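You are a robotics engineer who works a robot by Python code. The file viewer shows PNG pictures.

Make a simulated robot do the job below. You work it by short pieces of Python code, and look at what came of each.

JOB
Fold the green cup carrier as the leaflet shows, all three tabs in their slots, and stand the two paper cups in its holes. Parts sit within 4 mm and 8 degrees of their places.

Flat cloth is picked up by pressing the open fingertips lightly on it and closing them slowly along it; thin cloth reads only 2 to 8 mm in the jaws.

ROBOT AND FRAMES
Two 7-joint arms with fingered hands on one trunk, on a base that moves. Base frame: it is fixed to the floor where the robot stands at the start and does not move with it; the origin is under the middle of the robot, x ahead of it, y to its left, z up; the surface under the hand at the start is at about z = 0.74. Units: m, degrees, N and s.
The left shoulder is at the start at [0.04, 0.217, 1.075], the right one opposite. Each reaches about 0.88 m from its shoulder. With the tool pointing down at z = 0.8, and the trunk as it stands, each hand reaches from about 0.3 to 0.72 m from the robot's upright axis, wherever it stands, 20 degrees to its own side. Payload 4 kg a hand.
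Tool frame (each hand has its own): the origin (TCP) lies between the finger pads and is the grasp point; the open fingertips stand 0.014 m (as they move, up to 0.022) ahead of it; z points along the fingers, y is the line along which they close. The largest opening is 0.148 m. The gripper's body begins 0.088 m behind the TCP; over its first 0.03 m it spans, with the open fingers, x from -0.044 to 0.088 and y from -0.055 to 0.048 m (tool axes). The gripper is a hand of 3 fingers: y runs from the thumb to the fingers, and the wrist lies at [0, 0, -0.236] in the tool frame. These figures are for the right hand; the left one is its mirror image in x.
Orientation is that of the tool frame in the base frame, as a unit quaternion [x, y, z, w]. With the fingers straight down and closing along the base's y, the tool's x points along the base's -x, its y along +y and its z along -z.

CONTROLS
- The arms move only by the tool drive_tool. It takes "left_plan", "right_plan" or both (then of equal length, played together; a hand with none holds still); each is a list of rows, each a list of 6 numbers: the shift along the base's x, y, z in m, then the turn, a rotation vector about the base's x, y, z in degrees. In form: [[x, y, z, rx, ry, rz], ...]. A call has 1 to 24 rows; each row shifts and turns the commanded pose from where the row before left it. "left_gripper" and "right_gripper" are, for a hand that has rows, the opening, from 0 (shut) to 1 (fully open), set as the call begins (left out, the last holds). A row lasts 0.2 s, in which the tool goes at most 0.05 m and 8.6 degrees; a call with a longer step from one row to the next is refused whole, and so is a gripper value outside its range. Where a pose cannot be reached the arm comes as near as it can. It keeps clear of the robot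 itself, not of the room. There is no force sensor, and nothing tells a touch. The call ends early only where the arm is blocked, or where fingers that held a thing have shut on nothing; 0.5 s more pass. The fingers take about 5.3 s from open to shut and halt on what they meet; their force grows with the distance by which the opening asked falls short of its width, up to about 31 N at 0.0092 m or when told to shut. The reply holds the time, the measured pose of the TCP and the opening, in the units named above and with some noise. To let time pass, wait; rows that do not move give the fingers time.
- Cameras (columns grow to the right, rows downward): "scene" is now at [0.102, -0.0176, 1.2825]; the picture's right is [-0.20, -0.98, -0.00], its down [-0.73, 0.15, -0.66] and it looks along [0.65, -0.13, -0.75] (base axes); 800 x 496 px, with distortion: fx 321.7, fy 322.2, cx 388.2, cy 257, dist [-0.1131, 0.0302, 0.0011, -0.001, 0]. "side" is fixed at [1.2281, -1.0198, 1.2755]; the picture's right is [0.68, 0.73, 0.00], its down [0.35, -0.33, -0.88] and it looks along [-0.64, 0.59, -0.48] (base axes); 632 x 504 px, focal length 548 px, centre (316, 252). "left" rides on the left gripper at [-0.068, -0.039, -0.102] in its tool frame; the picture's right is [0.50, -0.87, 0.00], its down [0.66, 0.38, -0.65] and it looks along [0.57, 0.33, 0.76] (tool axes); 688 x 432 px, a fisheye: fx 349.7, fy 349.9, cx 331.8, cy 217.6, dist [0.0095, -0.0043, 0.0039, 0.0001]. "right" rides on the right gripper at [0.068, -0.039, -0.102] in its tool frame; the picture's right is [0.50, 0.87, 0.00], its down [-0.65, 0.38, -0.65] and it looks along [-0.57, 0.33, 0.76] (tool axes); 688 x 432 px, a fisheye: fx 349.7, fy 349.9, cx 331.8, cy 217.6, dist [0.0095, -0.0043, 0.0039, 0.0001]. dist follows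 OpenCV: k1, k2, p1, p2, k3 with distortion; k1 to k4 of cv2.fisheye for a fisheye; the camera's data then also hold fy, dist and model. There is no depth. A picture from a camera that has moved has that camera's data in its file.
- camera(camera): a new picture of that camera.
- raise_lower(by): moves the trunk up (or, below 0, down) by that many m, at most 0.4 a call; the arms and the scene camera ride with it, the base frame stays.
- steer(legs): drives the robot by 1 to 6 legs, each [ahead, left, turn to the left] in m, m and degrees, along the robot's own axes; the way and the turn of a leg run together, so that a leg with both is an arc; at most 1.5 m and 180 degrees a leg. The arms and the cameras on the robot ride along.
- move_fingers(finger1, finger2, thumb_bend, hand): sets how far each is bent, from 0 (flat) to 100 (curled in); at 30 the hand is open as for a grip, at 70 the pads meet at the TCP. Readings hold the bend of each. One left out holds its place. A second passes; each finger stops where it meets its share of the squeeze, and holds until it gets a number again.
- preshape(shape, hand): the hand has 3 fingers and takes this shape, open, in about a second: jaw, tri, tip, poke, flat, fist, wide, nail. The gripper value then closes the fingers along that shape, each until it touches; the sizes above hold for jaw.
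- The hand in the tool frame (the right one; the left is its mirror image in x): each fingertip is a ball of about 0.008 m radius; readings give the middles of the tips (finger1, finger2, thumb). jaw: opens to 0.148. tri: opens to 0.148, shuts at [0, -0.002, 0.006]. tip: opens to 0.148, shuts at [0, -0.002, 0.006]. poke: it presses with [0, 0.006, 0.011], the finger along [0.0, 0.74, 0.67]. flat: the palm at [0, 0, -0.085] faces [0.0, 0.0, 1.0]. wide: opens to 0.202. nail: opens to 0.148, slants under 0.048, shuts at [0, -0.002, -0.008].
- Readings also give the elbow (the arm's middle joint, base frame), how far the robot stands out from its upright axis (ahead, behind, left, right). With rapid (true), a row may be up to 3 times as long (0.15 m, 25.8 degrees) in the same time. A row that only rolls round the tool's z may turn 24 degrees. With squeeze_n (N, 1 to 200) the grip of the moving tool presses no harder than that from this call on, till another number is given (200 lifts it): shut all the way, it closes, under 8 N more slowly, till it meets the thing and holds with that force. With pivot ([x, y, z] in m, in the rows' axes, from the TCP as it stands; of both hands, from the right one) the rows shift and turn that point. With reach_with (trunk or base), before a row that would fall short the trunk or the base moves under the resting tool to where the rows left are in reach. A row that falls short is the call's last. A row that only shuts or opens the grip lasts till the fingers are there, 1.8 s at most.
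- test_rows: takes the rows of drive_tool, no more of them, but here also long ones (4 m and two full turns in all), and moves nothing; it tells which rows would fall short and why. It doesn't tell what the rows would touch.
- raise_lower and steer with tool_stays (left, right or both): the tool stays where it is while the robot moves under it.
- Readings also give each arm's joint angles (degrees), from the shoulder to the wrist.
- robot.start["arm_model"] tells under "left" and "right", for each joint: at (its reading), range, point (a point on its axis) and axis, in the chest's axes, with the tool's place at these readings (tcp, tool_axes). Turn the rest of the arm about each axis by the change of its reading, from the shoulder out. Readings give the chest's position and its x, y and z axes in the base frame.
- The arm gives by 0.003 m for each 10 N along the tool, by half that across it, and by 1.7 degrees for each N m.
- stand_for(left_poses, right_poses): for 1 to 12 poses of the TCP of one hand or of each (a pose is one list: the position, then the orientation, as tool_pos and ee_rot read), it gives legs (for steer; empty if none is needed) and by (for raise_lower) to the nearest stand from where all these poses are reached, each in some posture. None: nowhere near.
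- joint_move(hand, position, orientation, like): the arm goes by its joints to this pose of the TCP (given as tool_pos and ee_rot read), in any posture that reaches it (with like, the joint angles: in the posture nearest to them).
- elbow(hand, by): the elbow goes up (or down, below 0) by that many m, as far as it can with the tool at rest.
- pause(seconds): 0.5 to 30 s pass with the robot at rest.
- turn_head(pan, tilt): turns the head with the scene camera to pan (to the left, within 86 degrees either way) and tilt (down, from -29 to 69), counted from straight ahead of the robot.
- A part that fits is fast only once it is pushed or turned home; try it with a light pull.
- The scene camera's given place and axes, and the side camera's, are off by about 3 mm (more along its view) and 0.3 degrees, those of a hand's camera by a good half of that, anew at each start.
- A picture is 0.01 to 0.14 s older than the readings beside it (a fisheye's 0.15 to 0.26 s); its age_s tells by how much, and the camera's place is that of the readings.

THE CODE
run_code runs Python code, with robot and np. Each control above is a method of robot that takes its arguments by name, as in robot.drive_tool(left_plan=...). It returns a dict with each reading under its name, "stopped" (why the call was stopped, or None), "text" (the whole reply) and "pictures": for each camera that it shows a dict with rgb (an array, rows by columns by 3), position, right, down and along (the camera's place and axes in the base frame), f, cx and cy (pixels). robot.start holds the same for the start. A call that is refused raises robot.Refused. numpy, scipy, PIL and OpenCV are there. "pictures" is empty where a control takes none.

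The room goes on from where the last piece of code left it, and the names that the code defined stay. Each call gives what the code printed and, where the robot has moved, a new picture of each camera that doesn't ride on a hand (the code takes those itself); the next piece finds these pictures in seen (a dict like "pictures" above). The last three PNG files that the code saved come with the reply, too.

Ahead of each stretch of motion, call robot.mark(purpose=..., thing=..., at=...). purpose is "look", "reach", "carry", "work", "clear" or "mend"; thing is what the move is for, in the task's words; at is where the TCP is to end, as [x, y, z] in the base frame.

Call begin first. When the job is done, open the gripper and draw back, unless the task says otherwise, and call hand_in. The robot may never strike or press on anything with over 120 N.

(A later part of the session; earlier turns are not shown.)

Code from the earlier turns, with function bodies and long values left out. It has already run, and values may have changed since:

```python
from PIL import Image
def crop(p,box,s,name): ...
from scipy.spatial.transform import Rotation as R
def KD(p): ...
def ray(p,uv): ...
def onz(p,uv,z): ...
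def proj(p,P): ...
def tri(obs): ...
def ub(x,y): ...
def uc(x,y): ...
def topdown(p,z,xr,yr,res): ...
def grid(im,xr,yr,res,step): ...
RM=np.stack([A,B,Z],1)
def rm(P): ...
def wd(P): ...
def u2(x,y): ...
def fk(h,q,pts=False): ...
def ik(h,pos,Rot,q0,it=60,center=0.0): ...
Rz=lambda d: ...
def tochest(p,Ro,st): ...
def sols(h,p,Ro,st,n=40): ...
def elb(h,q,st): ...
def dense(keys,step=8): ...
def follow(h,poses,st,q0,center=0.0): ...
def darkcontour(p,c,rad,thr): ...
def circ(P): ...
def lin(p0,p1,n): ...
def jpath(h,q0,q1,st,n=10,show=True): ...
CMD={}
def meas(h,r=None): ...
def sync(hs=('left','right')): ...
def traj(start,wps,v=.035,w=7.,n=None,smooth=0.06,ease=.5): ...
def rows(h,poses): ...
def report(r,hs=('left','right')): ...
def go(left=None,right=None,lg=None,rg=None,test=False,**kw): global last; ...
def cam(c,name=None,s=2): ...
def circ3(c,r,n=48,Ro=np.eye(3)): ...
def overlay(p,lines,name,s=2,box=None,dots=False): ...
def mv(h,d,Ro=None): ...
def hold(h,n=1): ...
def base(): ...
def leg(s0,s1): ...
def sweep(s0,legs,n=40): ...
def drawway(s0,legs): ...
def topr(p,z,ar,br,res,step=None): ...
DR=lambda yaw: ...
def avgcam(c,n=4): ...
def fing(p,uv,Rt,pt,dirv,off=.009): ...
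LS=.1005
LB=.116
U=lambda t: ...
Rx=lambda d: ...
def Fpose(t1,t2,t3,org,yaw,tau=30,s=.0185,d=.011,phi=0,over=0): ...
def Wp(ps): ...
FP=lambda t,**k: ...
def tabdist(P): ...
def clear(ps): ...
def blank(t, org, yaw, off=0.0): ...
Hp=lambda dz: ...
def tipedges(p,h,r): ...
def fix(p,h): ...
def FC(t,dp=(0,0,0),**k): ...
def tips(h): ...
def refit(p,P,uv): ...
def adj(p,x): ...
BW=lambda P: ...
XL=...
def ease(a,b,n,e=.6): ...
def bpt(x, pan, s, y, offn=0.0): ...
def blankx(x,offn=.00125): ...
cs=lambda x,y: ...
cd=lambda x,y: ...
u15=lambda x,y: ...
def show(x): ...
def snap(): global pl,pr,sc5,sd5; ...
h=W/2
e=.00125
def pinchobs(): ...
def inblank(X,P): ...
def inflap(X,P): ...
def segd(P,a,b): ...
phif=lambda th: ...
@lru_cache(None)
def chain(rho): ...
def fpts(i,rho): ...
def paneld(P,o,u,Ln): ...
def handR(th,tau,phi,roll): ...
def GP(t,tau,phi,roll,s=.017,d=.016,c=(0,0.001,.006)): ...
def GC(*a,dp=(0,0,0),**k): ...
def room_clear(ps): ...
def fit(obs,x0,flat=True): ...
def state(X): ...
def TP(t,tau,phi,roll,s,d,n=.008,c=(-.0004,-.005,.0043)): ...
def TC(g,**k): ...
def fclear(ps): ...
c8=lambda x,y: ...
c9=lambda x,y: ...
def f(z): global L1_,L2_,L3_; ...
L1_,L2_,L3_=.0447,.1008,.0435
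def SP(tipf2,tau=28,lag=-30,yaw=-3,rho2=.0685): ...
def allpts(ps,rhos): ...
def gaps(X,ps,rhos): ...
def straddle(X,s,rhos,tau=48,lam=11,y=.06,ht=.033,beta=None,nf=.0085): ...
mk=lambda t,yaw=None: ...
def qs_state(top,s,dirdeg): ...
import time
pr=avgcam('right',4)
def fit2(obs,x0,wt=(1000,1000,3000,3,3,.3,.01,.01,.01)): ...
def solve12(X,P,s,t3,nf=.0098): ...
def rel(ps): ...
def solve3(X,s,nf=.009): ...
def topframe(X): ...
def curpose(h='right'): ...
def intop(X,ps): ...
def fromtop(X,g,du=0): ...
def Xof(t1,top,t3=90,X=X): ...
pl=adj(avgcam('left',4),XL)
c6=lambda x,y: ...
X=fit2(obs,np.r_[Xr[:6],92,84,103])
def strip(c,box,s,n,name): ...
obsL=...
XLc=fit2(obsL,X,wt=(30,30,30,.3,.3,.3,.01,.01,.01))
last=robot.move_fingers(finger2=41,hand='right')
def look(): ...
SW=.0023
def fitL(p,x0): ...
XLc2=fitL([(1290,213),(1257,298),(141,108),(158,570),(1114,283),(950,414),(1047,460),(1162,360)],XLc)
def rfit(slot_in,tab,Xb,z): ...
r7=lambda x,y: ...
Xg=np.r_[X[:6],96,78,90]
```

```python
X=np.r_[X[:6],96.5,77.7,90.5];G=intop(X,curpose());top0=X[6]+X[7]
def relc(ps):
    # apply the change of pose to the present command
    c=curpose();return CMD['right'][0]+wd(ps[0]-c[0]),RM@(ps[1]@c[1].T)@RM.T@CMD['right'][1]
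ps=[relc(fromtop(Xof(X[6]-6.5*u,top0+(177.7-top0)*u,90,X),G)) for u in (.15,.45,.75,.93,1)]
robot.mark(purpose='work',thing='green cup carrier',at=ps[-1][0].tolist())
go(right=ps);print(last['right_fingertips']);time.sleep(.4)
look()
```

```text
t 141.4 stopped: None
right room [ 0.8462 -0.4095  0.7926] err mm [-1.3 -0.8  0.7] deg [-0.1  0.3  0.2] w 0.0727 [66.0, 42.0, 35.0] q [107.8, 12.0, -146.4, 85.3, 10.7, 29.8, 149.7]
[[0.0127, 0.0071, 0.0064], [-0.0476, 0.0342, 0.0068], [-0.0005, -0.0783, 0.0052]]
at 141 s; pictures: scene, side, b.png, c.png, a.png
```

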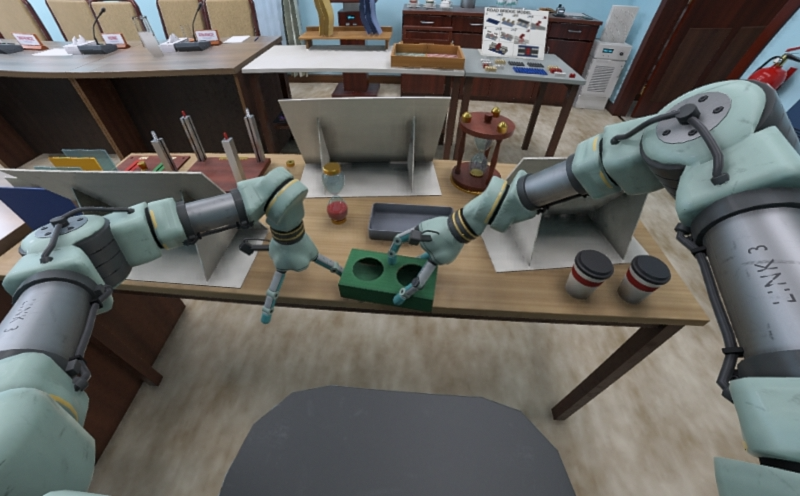

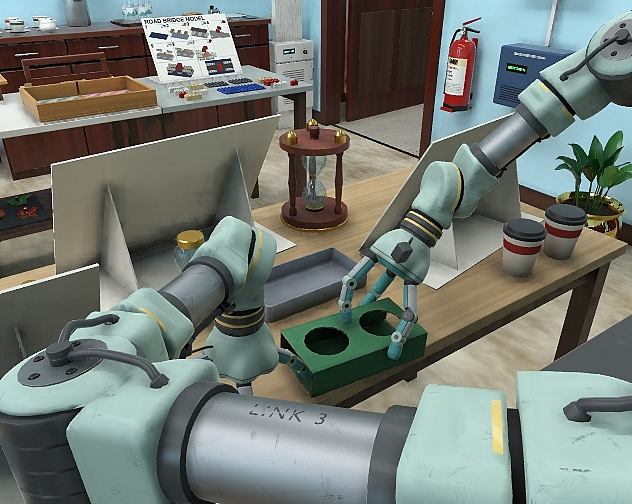

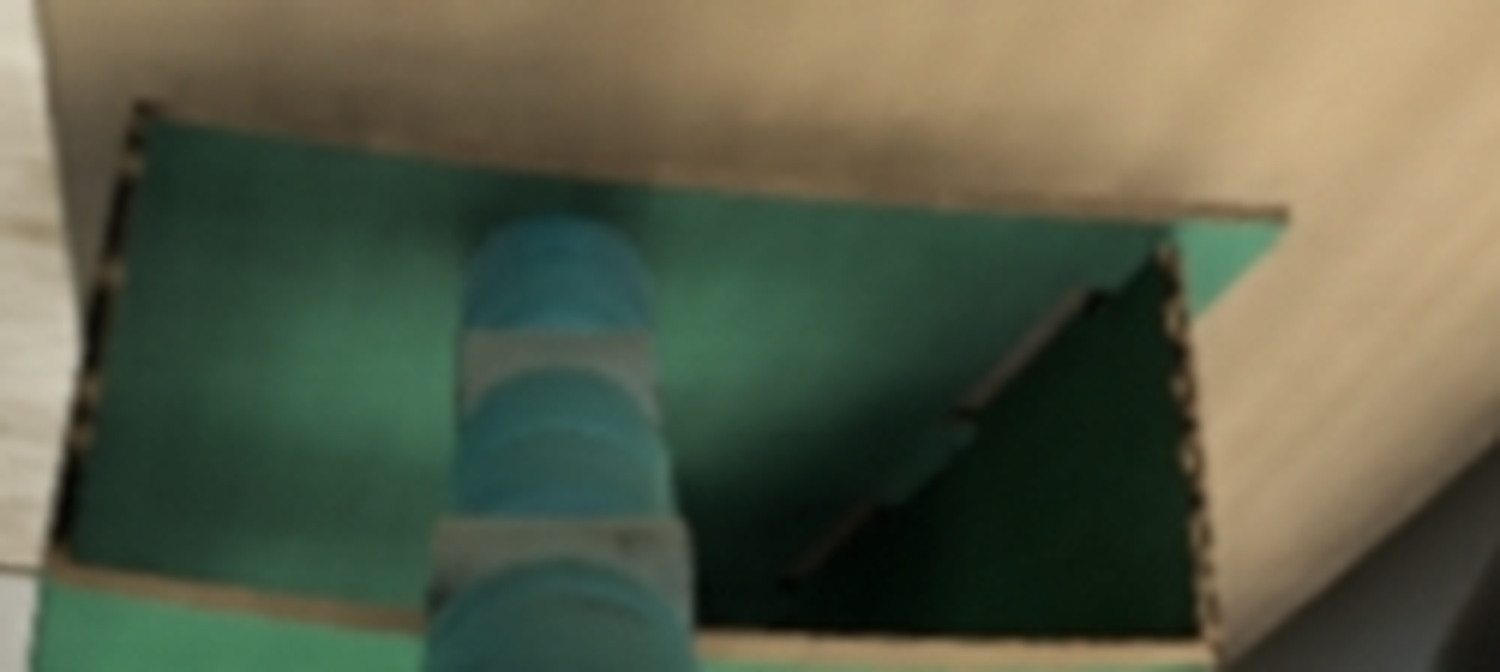

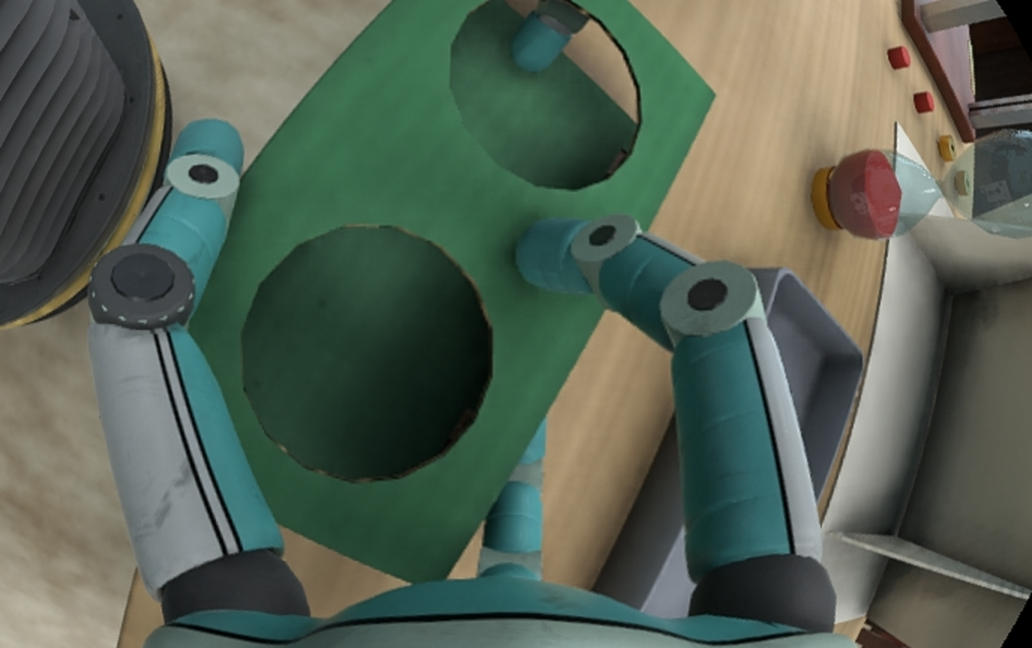

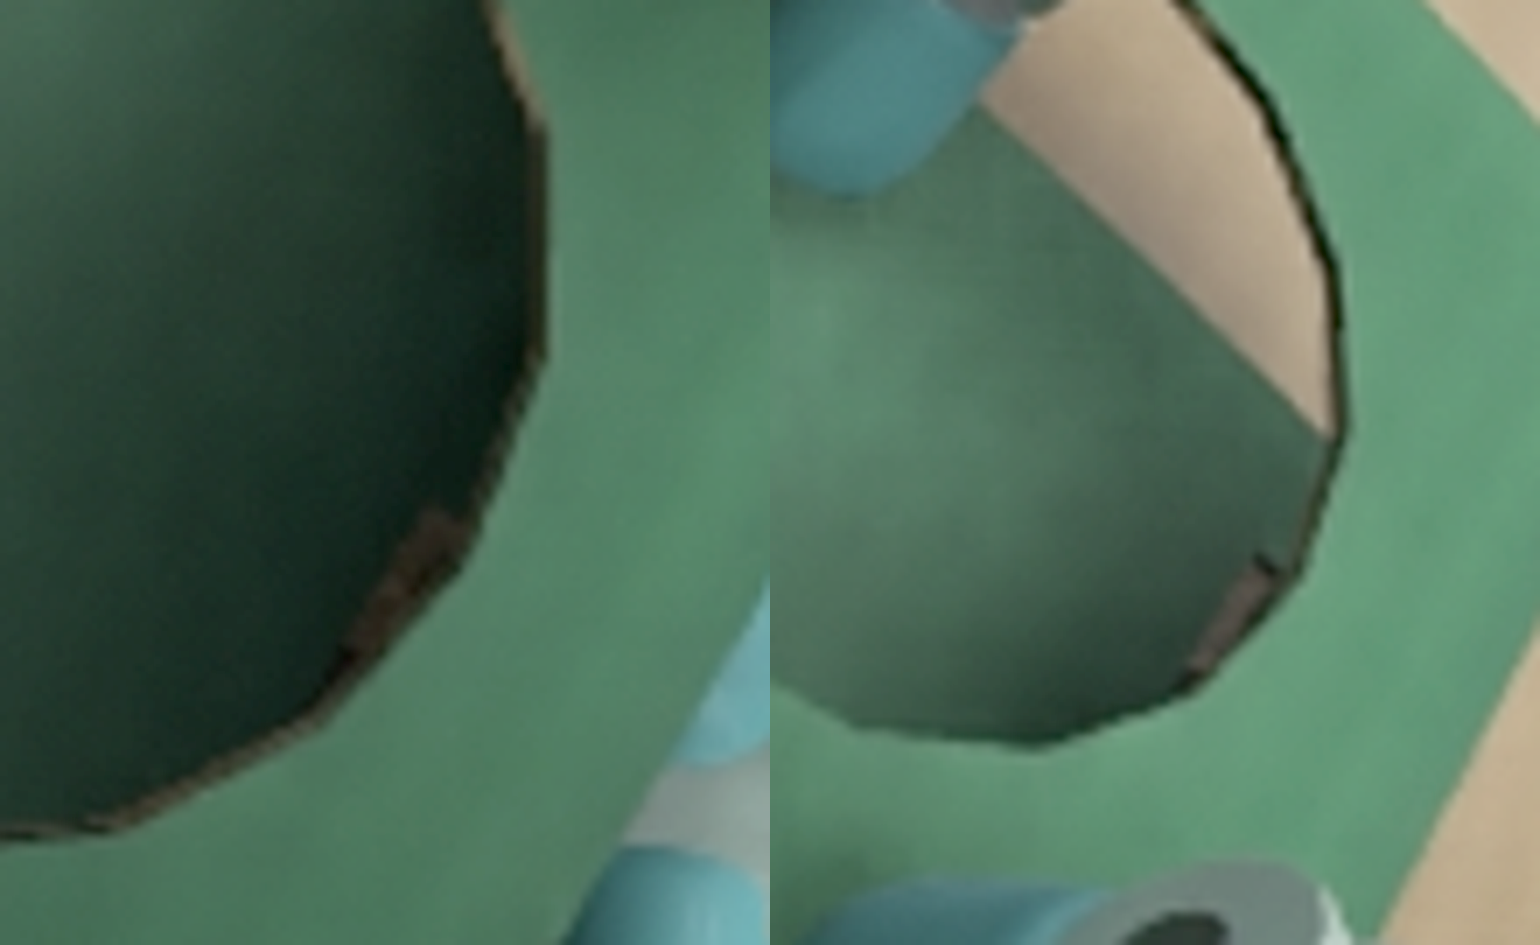

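```python
pl=adj(avgcam('left',8),XL)
def gam(p,box,s,name,g=.55):
    a=np.array(Image.fromarray(p['rgb']).crop(box).resize(((box[2]-box[0])*s,(box[3]-box[1])*s),Image.BICUBIC));Image.fromarray((255*(a/255)**g).astype(np.uint8)).save(name)
gam(pl,(355,345,465,432),12,'a.png')
XLc3=fitL([(1290,219),(1165,243),(145,112),(60,562),(1113,289),(950,416),(975,405),(1095,292)],XLc2)
overlay(pl,blankx(XLc3),'b.png',6,(240,320,490,432))
```

```text
fit [ 0.9099 -0.4399  0.7431 -0.7057  0.0548 -6.1191 86.7036 91.929  86.7736] res mm [-0.3  0.2  0.7 -0.5  0.1 -0.1 -0.1  0.3  0.1 -0.4  0.1  0.1  0.1  0.5 -0.8 -0. ]
tab [-0.1019  0.      0.0012]
at 141 s; pictures: a.png, b.png
```

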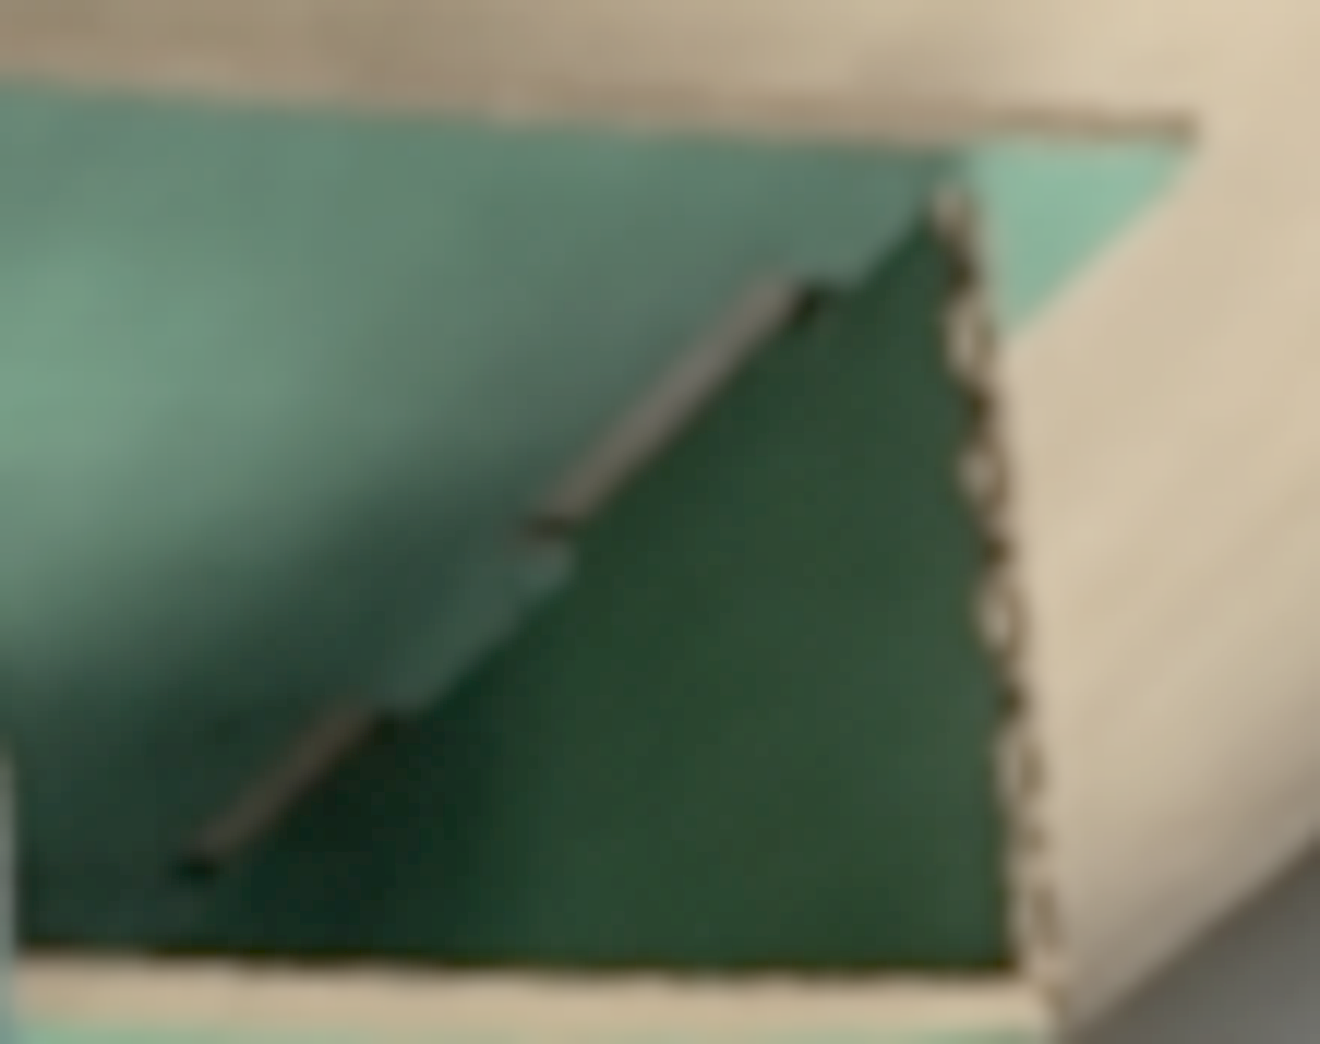

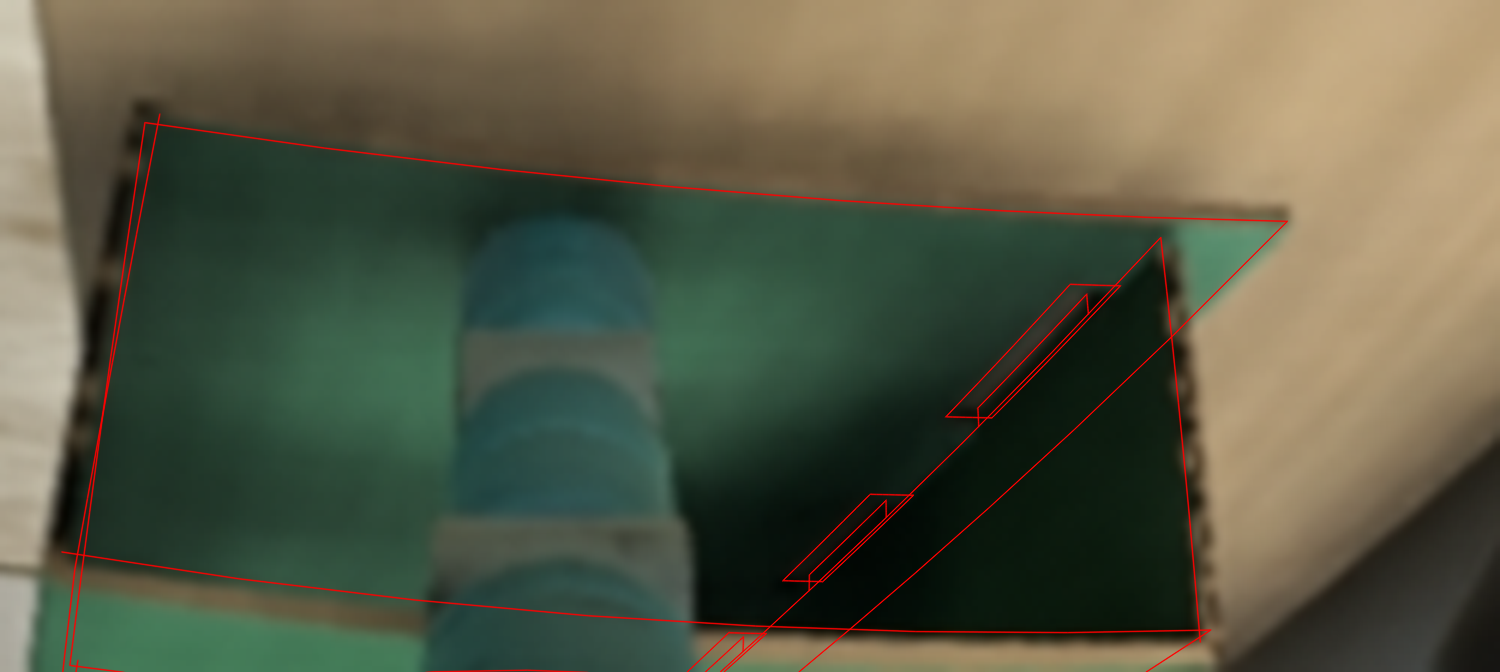

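```python
last=robot.move_fingers(thumb_bend=37,hand='right');report(last,['right']);print(last['right_fingertips'])
time.sleep(.4)
def look():
    global pl
    snap();pl=adj(avgcam('left',4),XL);gam(pl,(355,345,465,432),12,'a.png');overlay(pl,[],'b.png',6,(240,320,490,432));crop(pr,(0,0,688,432),1.5,'c.png')
look()
```

```text
t 142.5 stopped: None
right room [ 0.8461 -0.409   0.7925] err mm [-1.3 -0.3  0.6] deg [-0.1 -0.   0.2] w 0.0666 [66.0, 41.0, 37.0] q [107.9, 11.9, -146.6, 85.2, 10.6, 30.2, 149.8]
[[0.0137, 0.0091, 0.0054], [-0.0497, 0.0388, 0.0051], [0.0002, -0.0732, 0.0075]]
at 143 s; pictures: scene, side, a.png, b.png, c.png
```

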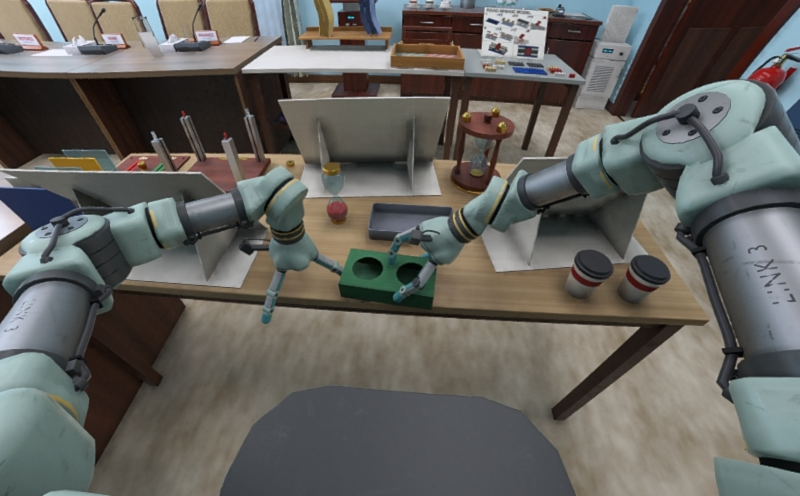

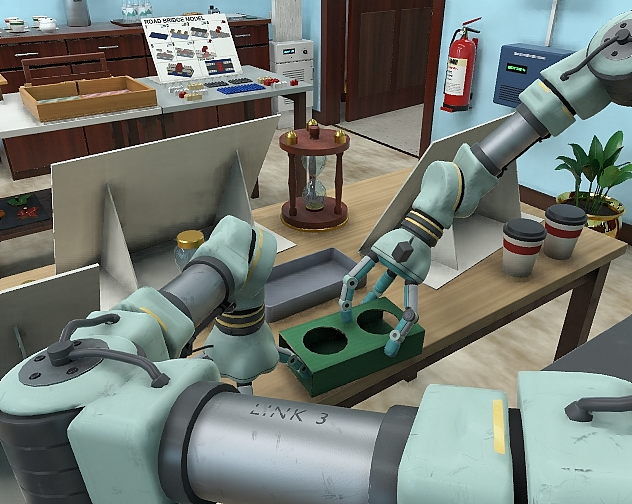

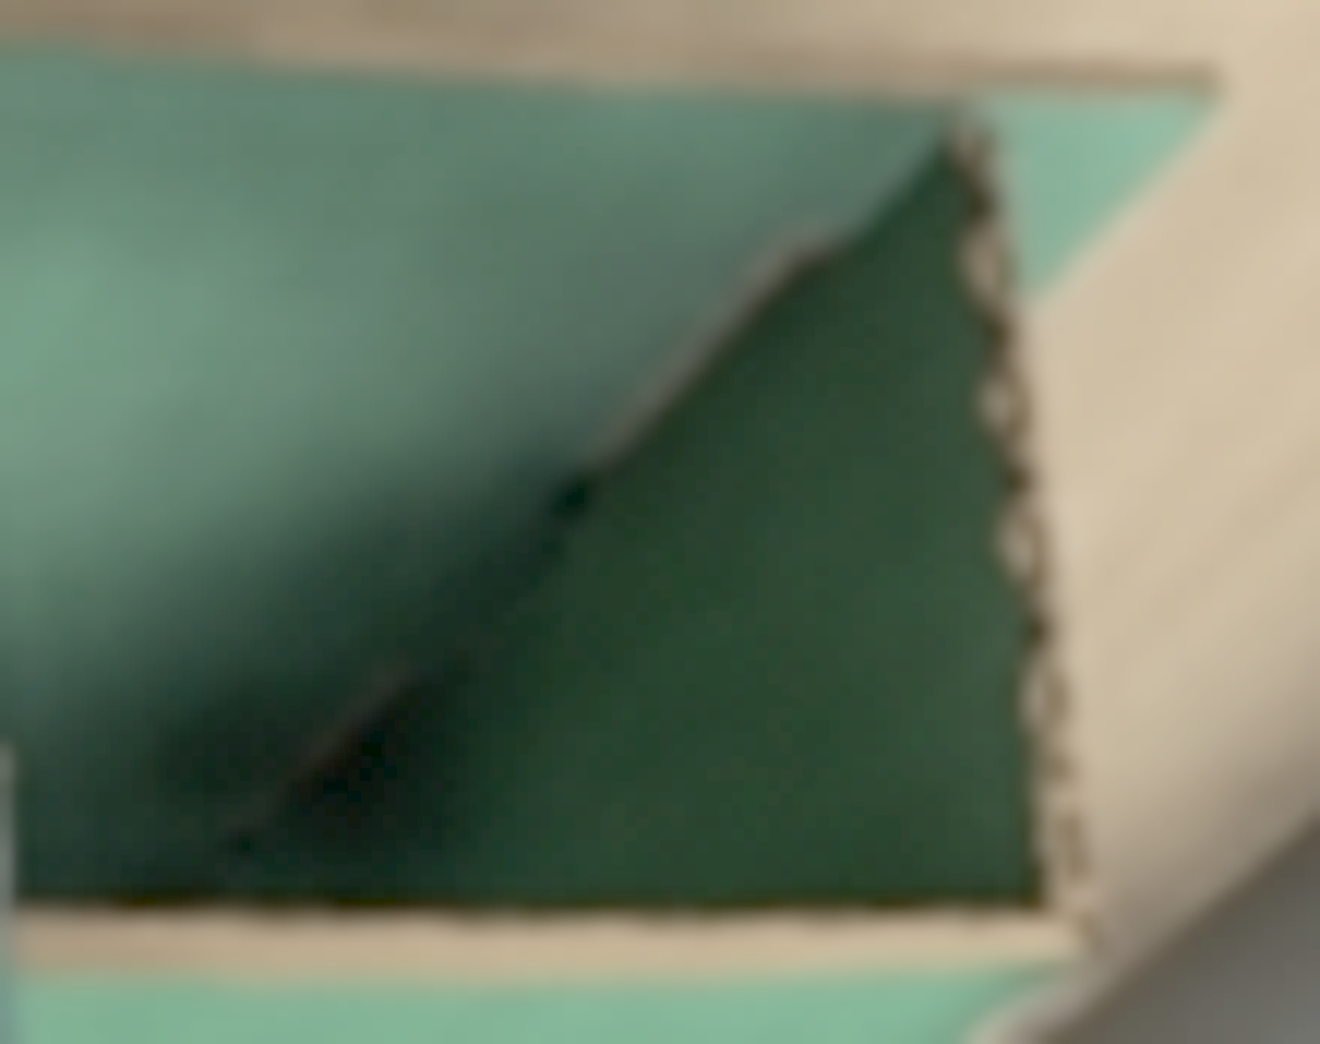

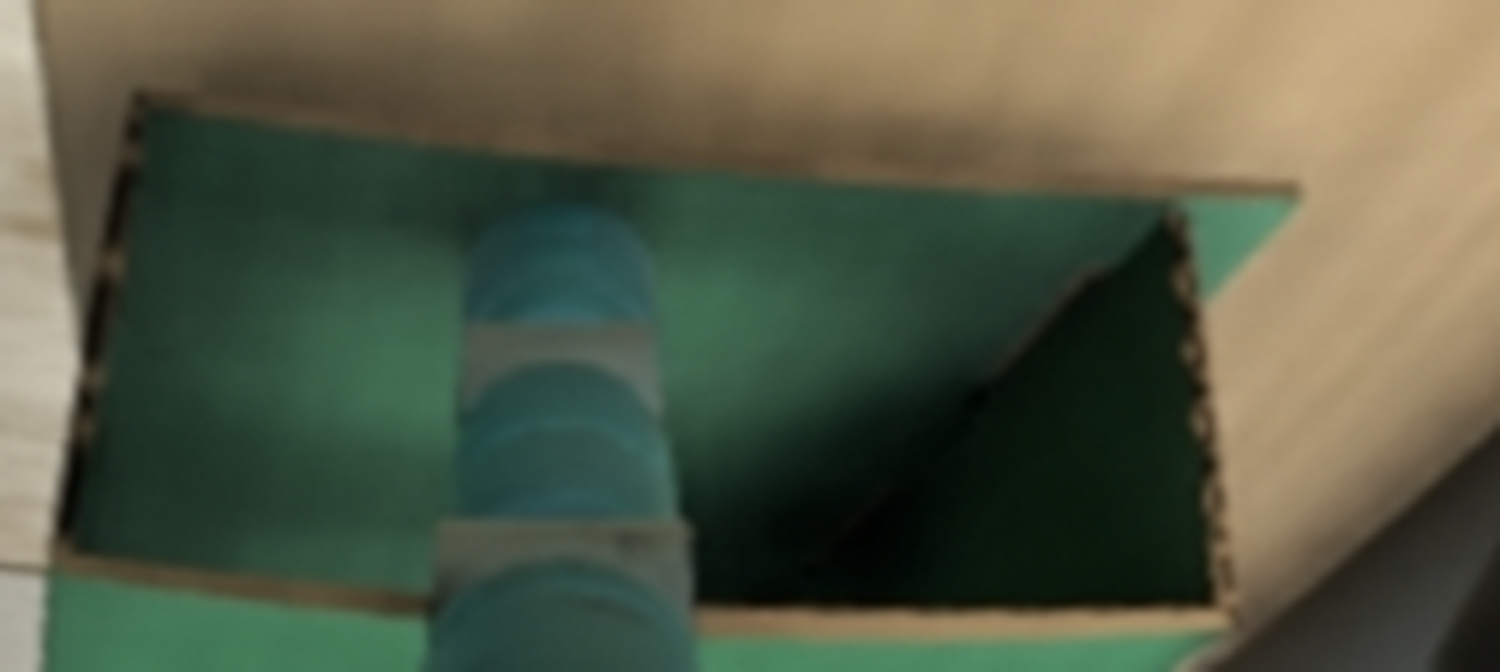

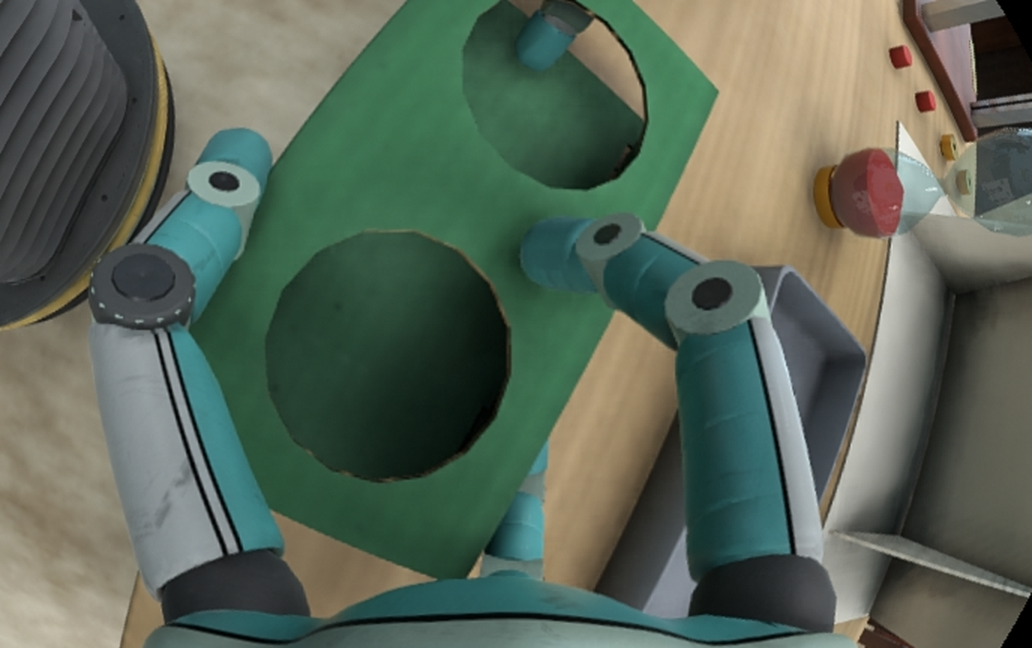

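```python
XLc4=fitL([(1302,198),(1175,208),(143,103),(64,548),(1122,272),(972,404)],np.r_[XLc3[:5],-4.3,XLc3[6:]])
obs=[(pr,(3,0,-h,-e),u15(719,91))]
Xg=mk(XLc4[6:],-4.2);show(Xg);print(tips('right'));state(Xg)
overlay(pl,blankx(XLc4),'b.png',6,(240,320,490,432))
```

```text
fit [ 0.9075 -0.4408  0.7431 -0.5776  0.2669 -4.414  87.2511 92.0243 87.2818] res mm [-0.4  0.1  0.  -0.   0.2 -0.1 -0.1  0.7  0.5 -0.5 -0.5 -0.1]
tab [-0.1014  0.      0.    ]
[[ 0.8383 -0.4232  0.7986]
 [ 0.8024 -0.3785  0.7585]
 [ 0.9188 -0.4102  0.7807]]
[-0.0128  0.088   0.0294]
[ 0.0296  0.0461 -0.0072]
[0.0003 0.0692 0.1096]
thumb-top gap -0.000490398624350491 tab tip [-0.1014 -0.      0.    ]
at 143 s; pictures: a.png, c.png, b.png
```

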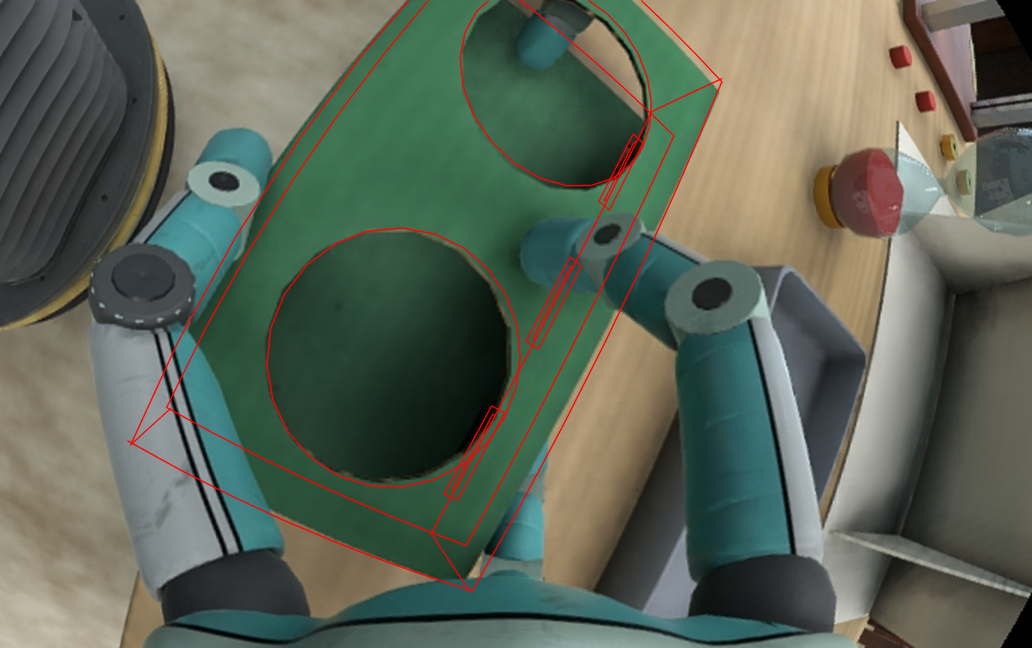

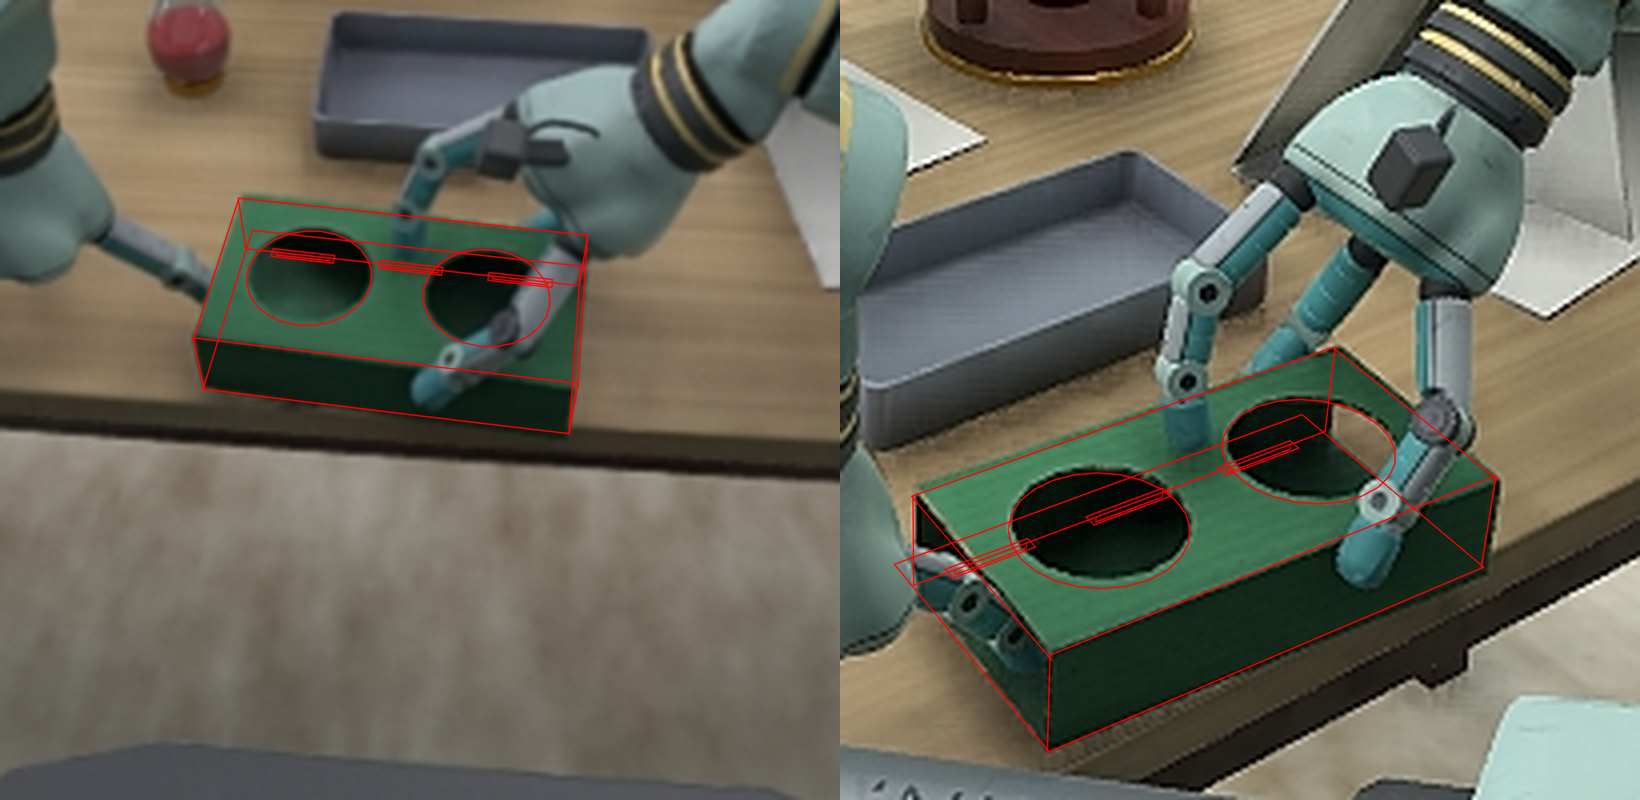

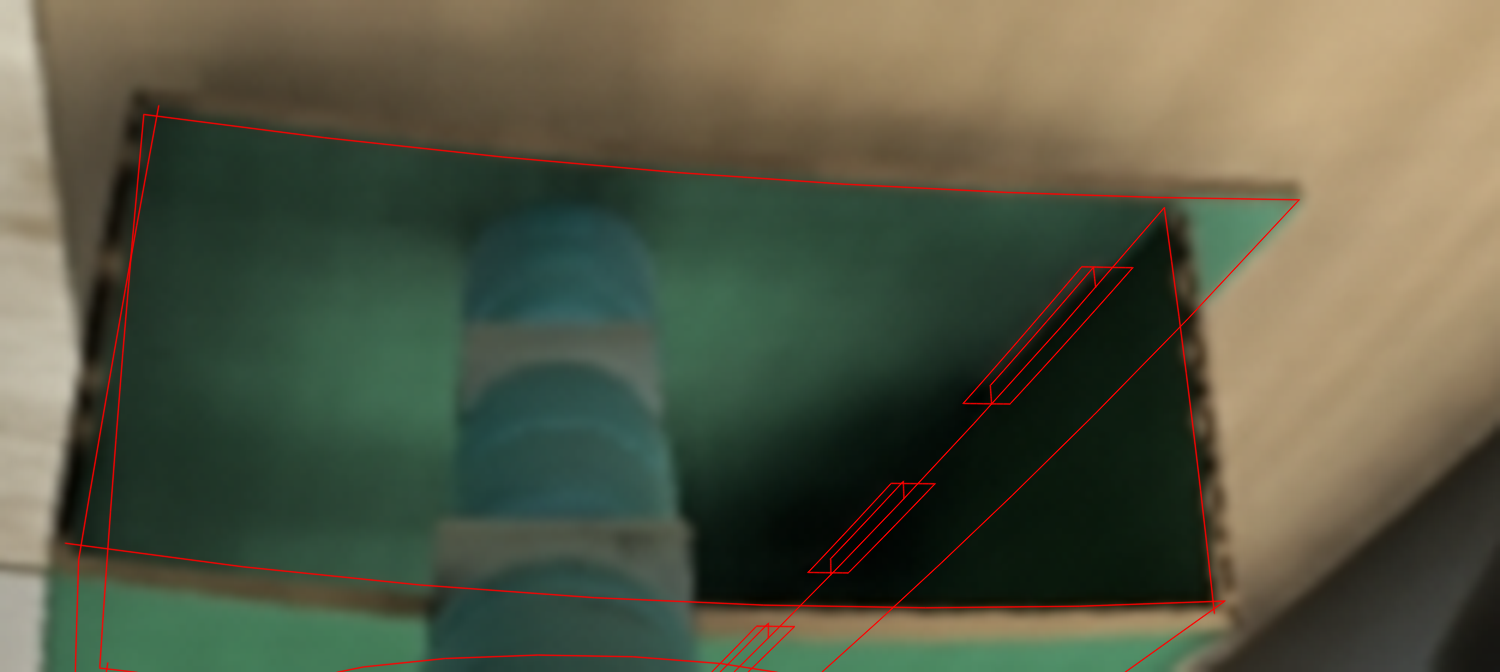

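```python
X=np.r_[Xg[:5],-4.5,Xg[6:]];c=curpose();thb=tips('right')[2];ax=Rz(-4.5)@[0,-1,0]
def rock(c,piv,deg,d):
    Q=R.from_rotvec(ax*np.radians(deg)).as_matrix();return piv+Q@(c[0]-piv)+np.array(d),Q@c[1]
ps=[relc(rock(c,thb,1.8*u,np.array([-.002,0,-.0015])*u)) for u in (.3,.7,1)]
print(rm(ps[-1][0]-CMD['right'][0]))
robot.mark(purpose='work',thing='tabs of the green cup carrier',at=ps[-1][0].tolist())
go(right=ps);print(last['right_fingertips'],tips('right'));time.sleep(.4)
look()
```

```text
[-0.0023  0.     -0.0038]
t 143.9 stopped: None
right room [ 0.8438 -0.4087  0.7913] err mm [-1.4 -0.   3.2] deg [ 0.   0.2 -0.1] w 0.0683 [66.0, 41.0, 38.0] q [107.3, 11.2, -147.3, 82.9, 10.3, 33.0, 150.2]
[[0.0142, 0.0055, 0.0059], [-0.0498, 0.0377, 0.0062], [-0.0006, -0.0768, 0.0044]] [[ 0.8394 -0.4234  0.797 ]
 [ 0.8022 -0.3786  0.7552]
 [ 0.9202 -0.4074  0.783 ]]
at 144 s; pictures: scene, side, a.png, b.png, c.png
```

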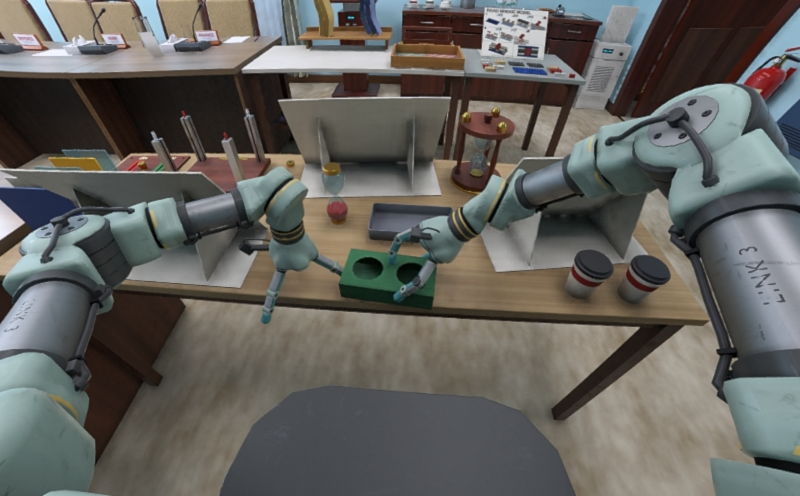

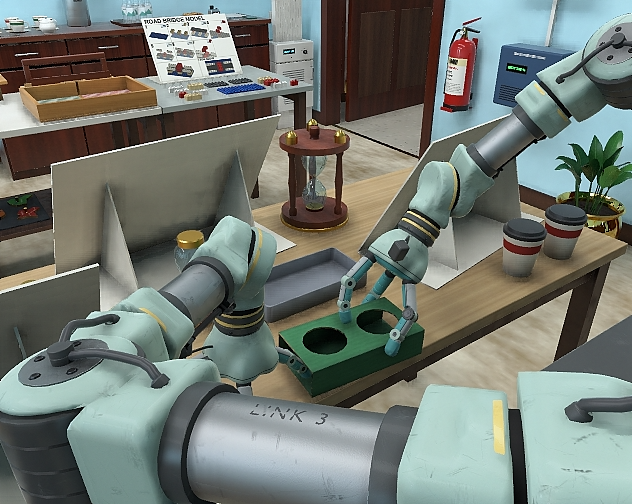

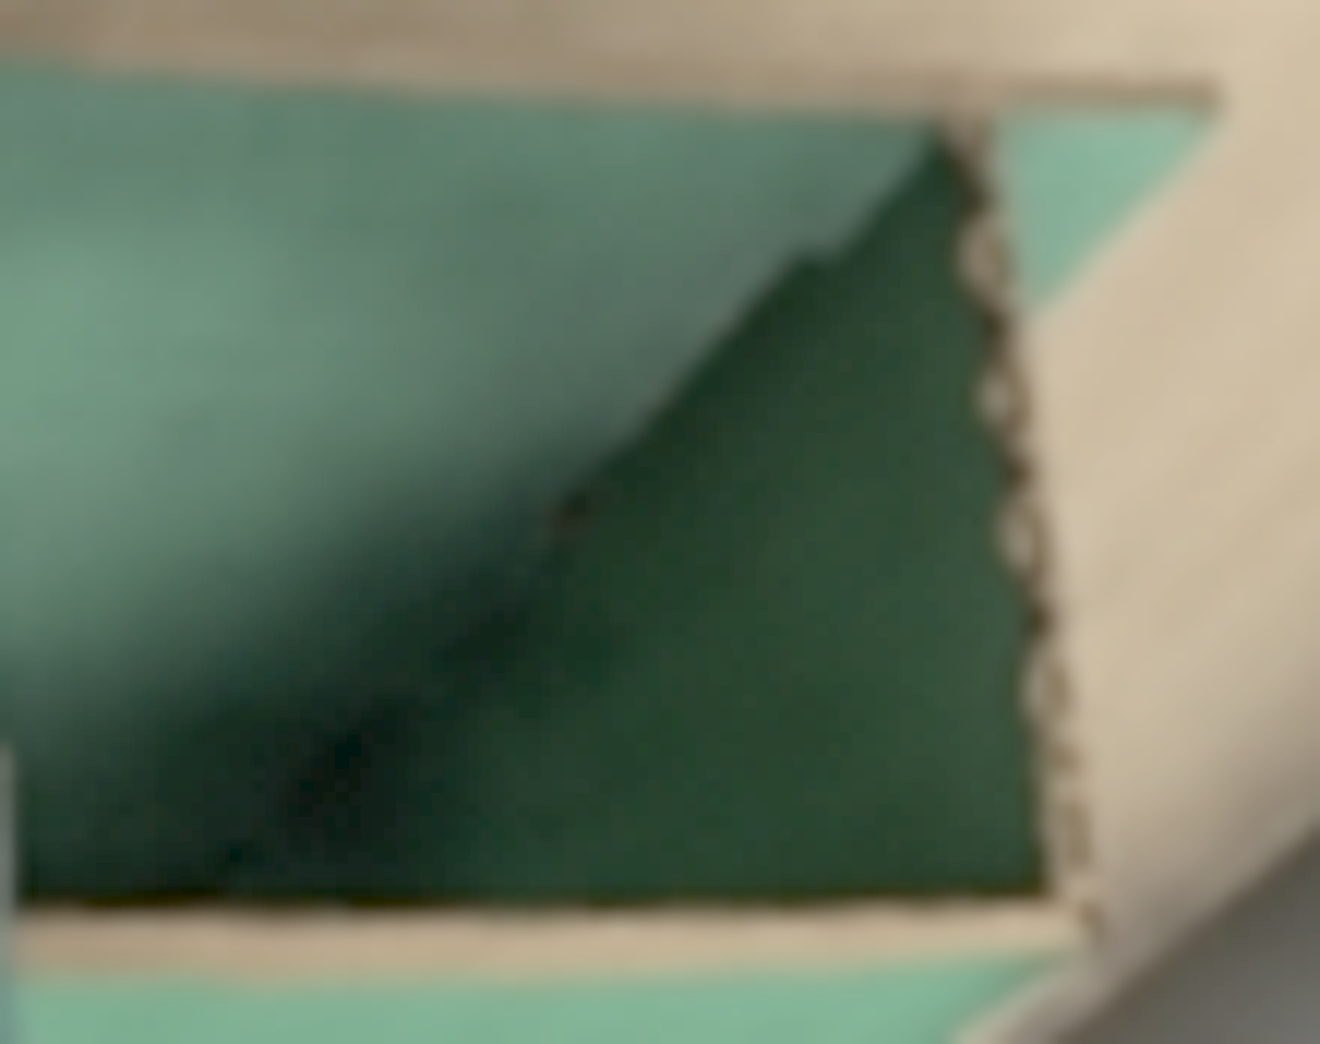

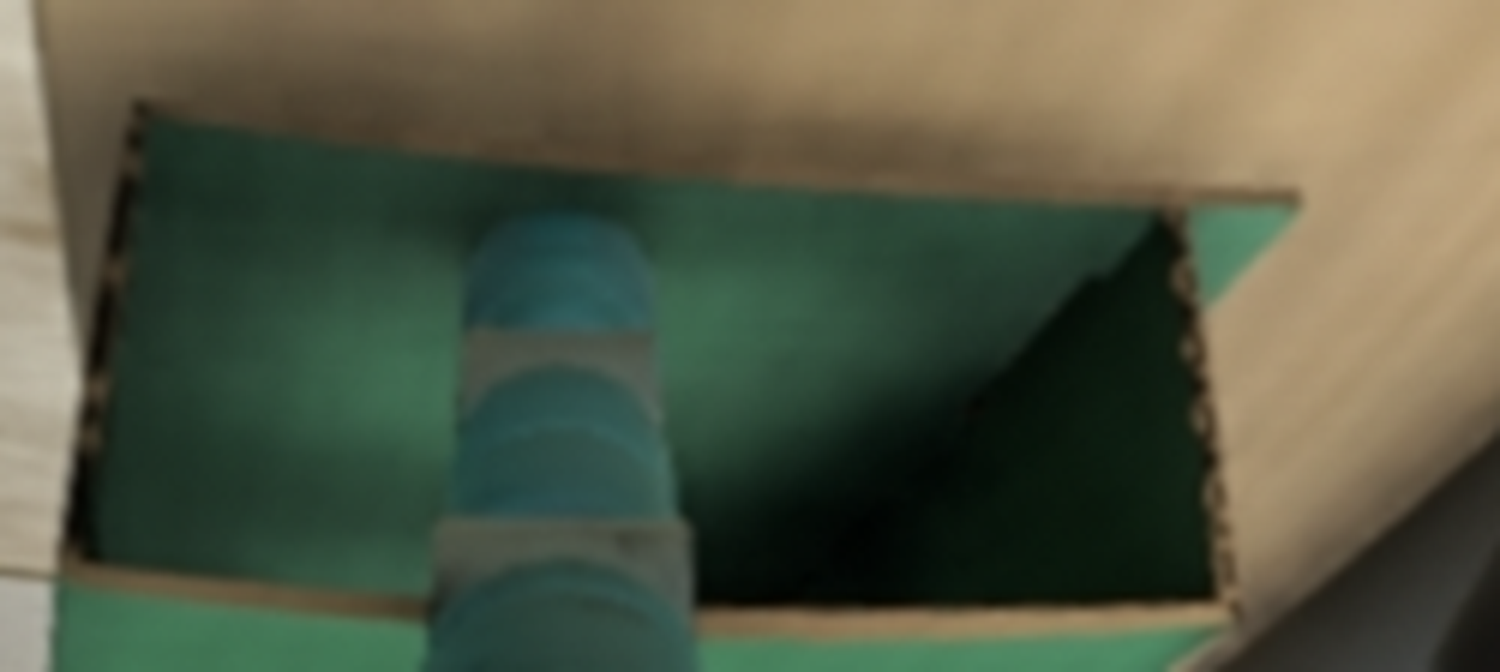

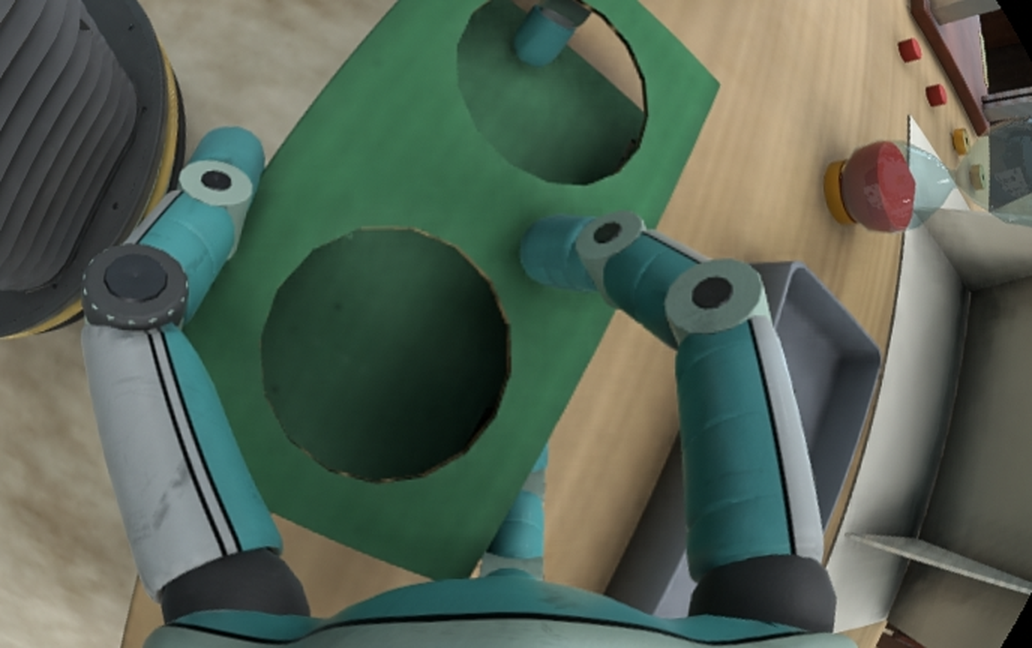

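```python
XLc5=fitL([(1302,203),(1172,207),(144,110),(72,561),(1122,277),(968,412)],XLc4)
c=curpose()
ps=[relc(rock(c,thb,0,np.array([-.0005,0,-.0025])*u)) for u in (.5,1)]
robot.mark(purpose='work',thing='tabs of the green cup carrier',at=ps[-1][0].tolist())
go(right=ps);print(last['right_fingertips'],tips('right'));time.sleep(.3)
look()
```

```text
fit [ 0.907  -0.4417  0.7428 -0.409   0.2362 -4.4223 88.3977 91.4151 88.136 ] res mm [-0.3  0.4  0.  -0.  -0.1 -0.1 -0.1  0.4  0.5 -0.2 -0.  -0.1]
tab [-0.1012  0.     -0.001 ]
t 145.0 stopped: None
right room [ 0.8447 -0.4091  0.7899] err mm [ 0.1 -0.4  4.3] deg [-0.1  0.2  0.2] w 0.0683 [65.0, 41.0, 37.0] q [107.0, 11.1, -147.2, 82.3, 10.0, 33.7, 149.9]
[[0.0146, 0.007, 0.0067], [-0.0509, 0.0357, 0.0055], [-0.0003, -0.0746, 0.0062]] [[ 0.8389 -0.4247  0.7954]
 [ 0.805  -0.3779  0.7533]
 [ 0.919  -0.409   0.7807]]
at 145 s; pictures: scene, side, a.png, b.png, c.png
```

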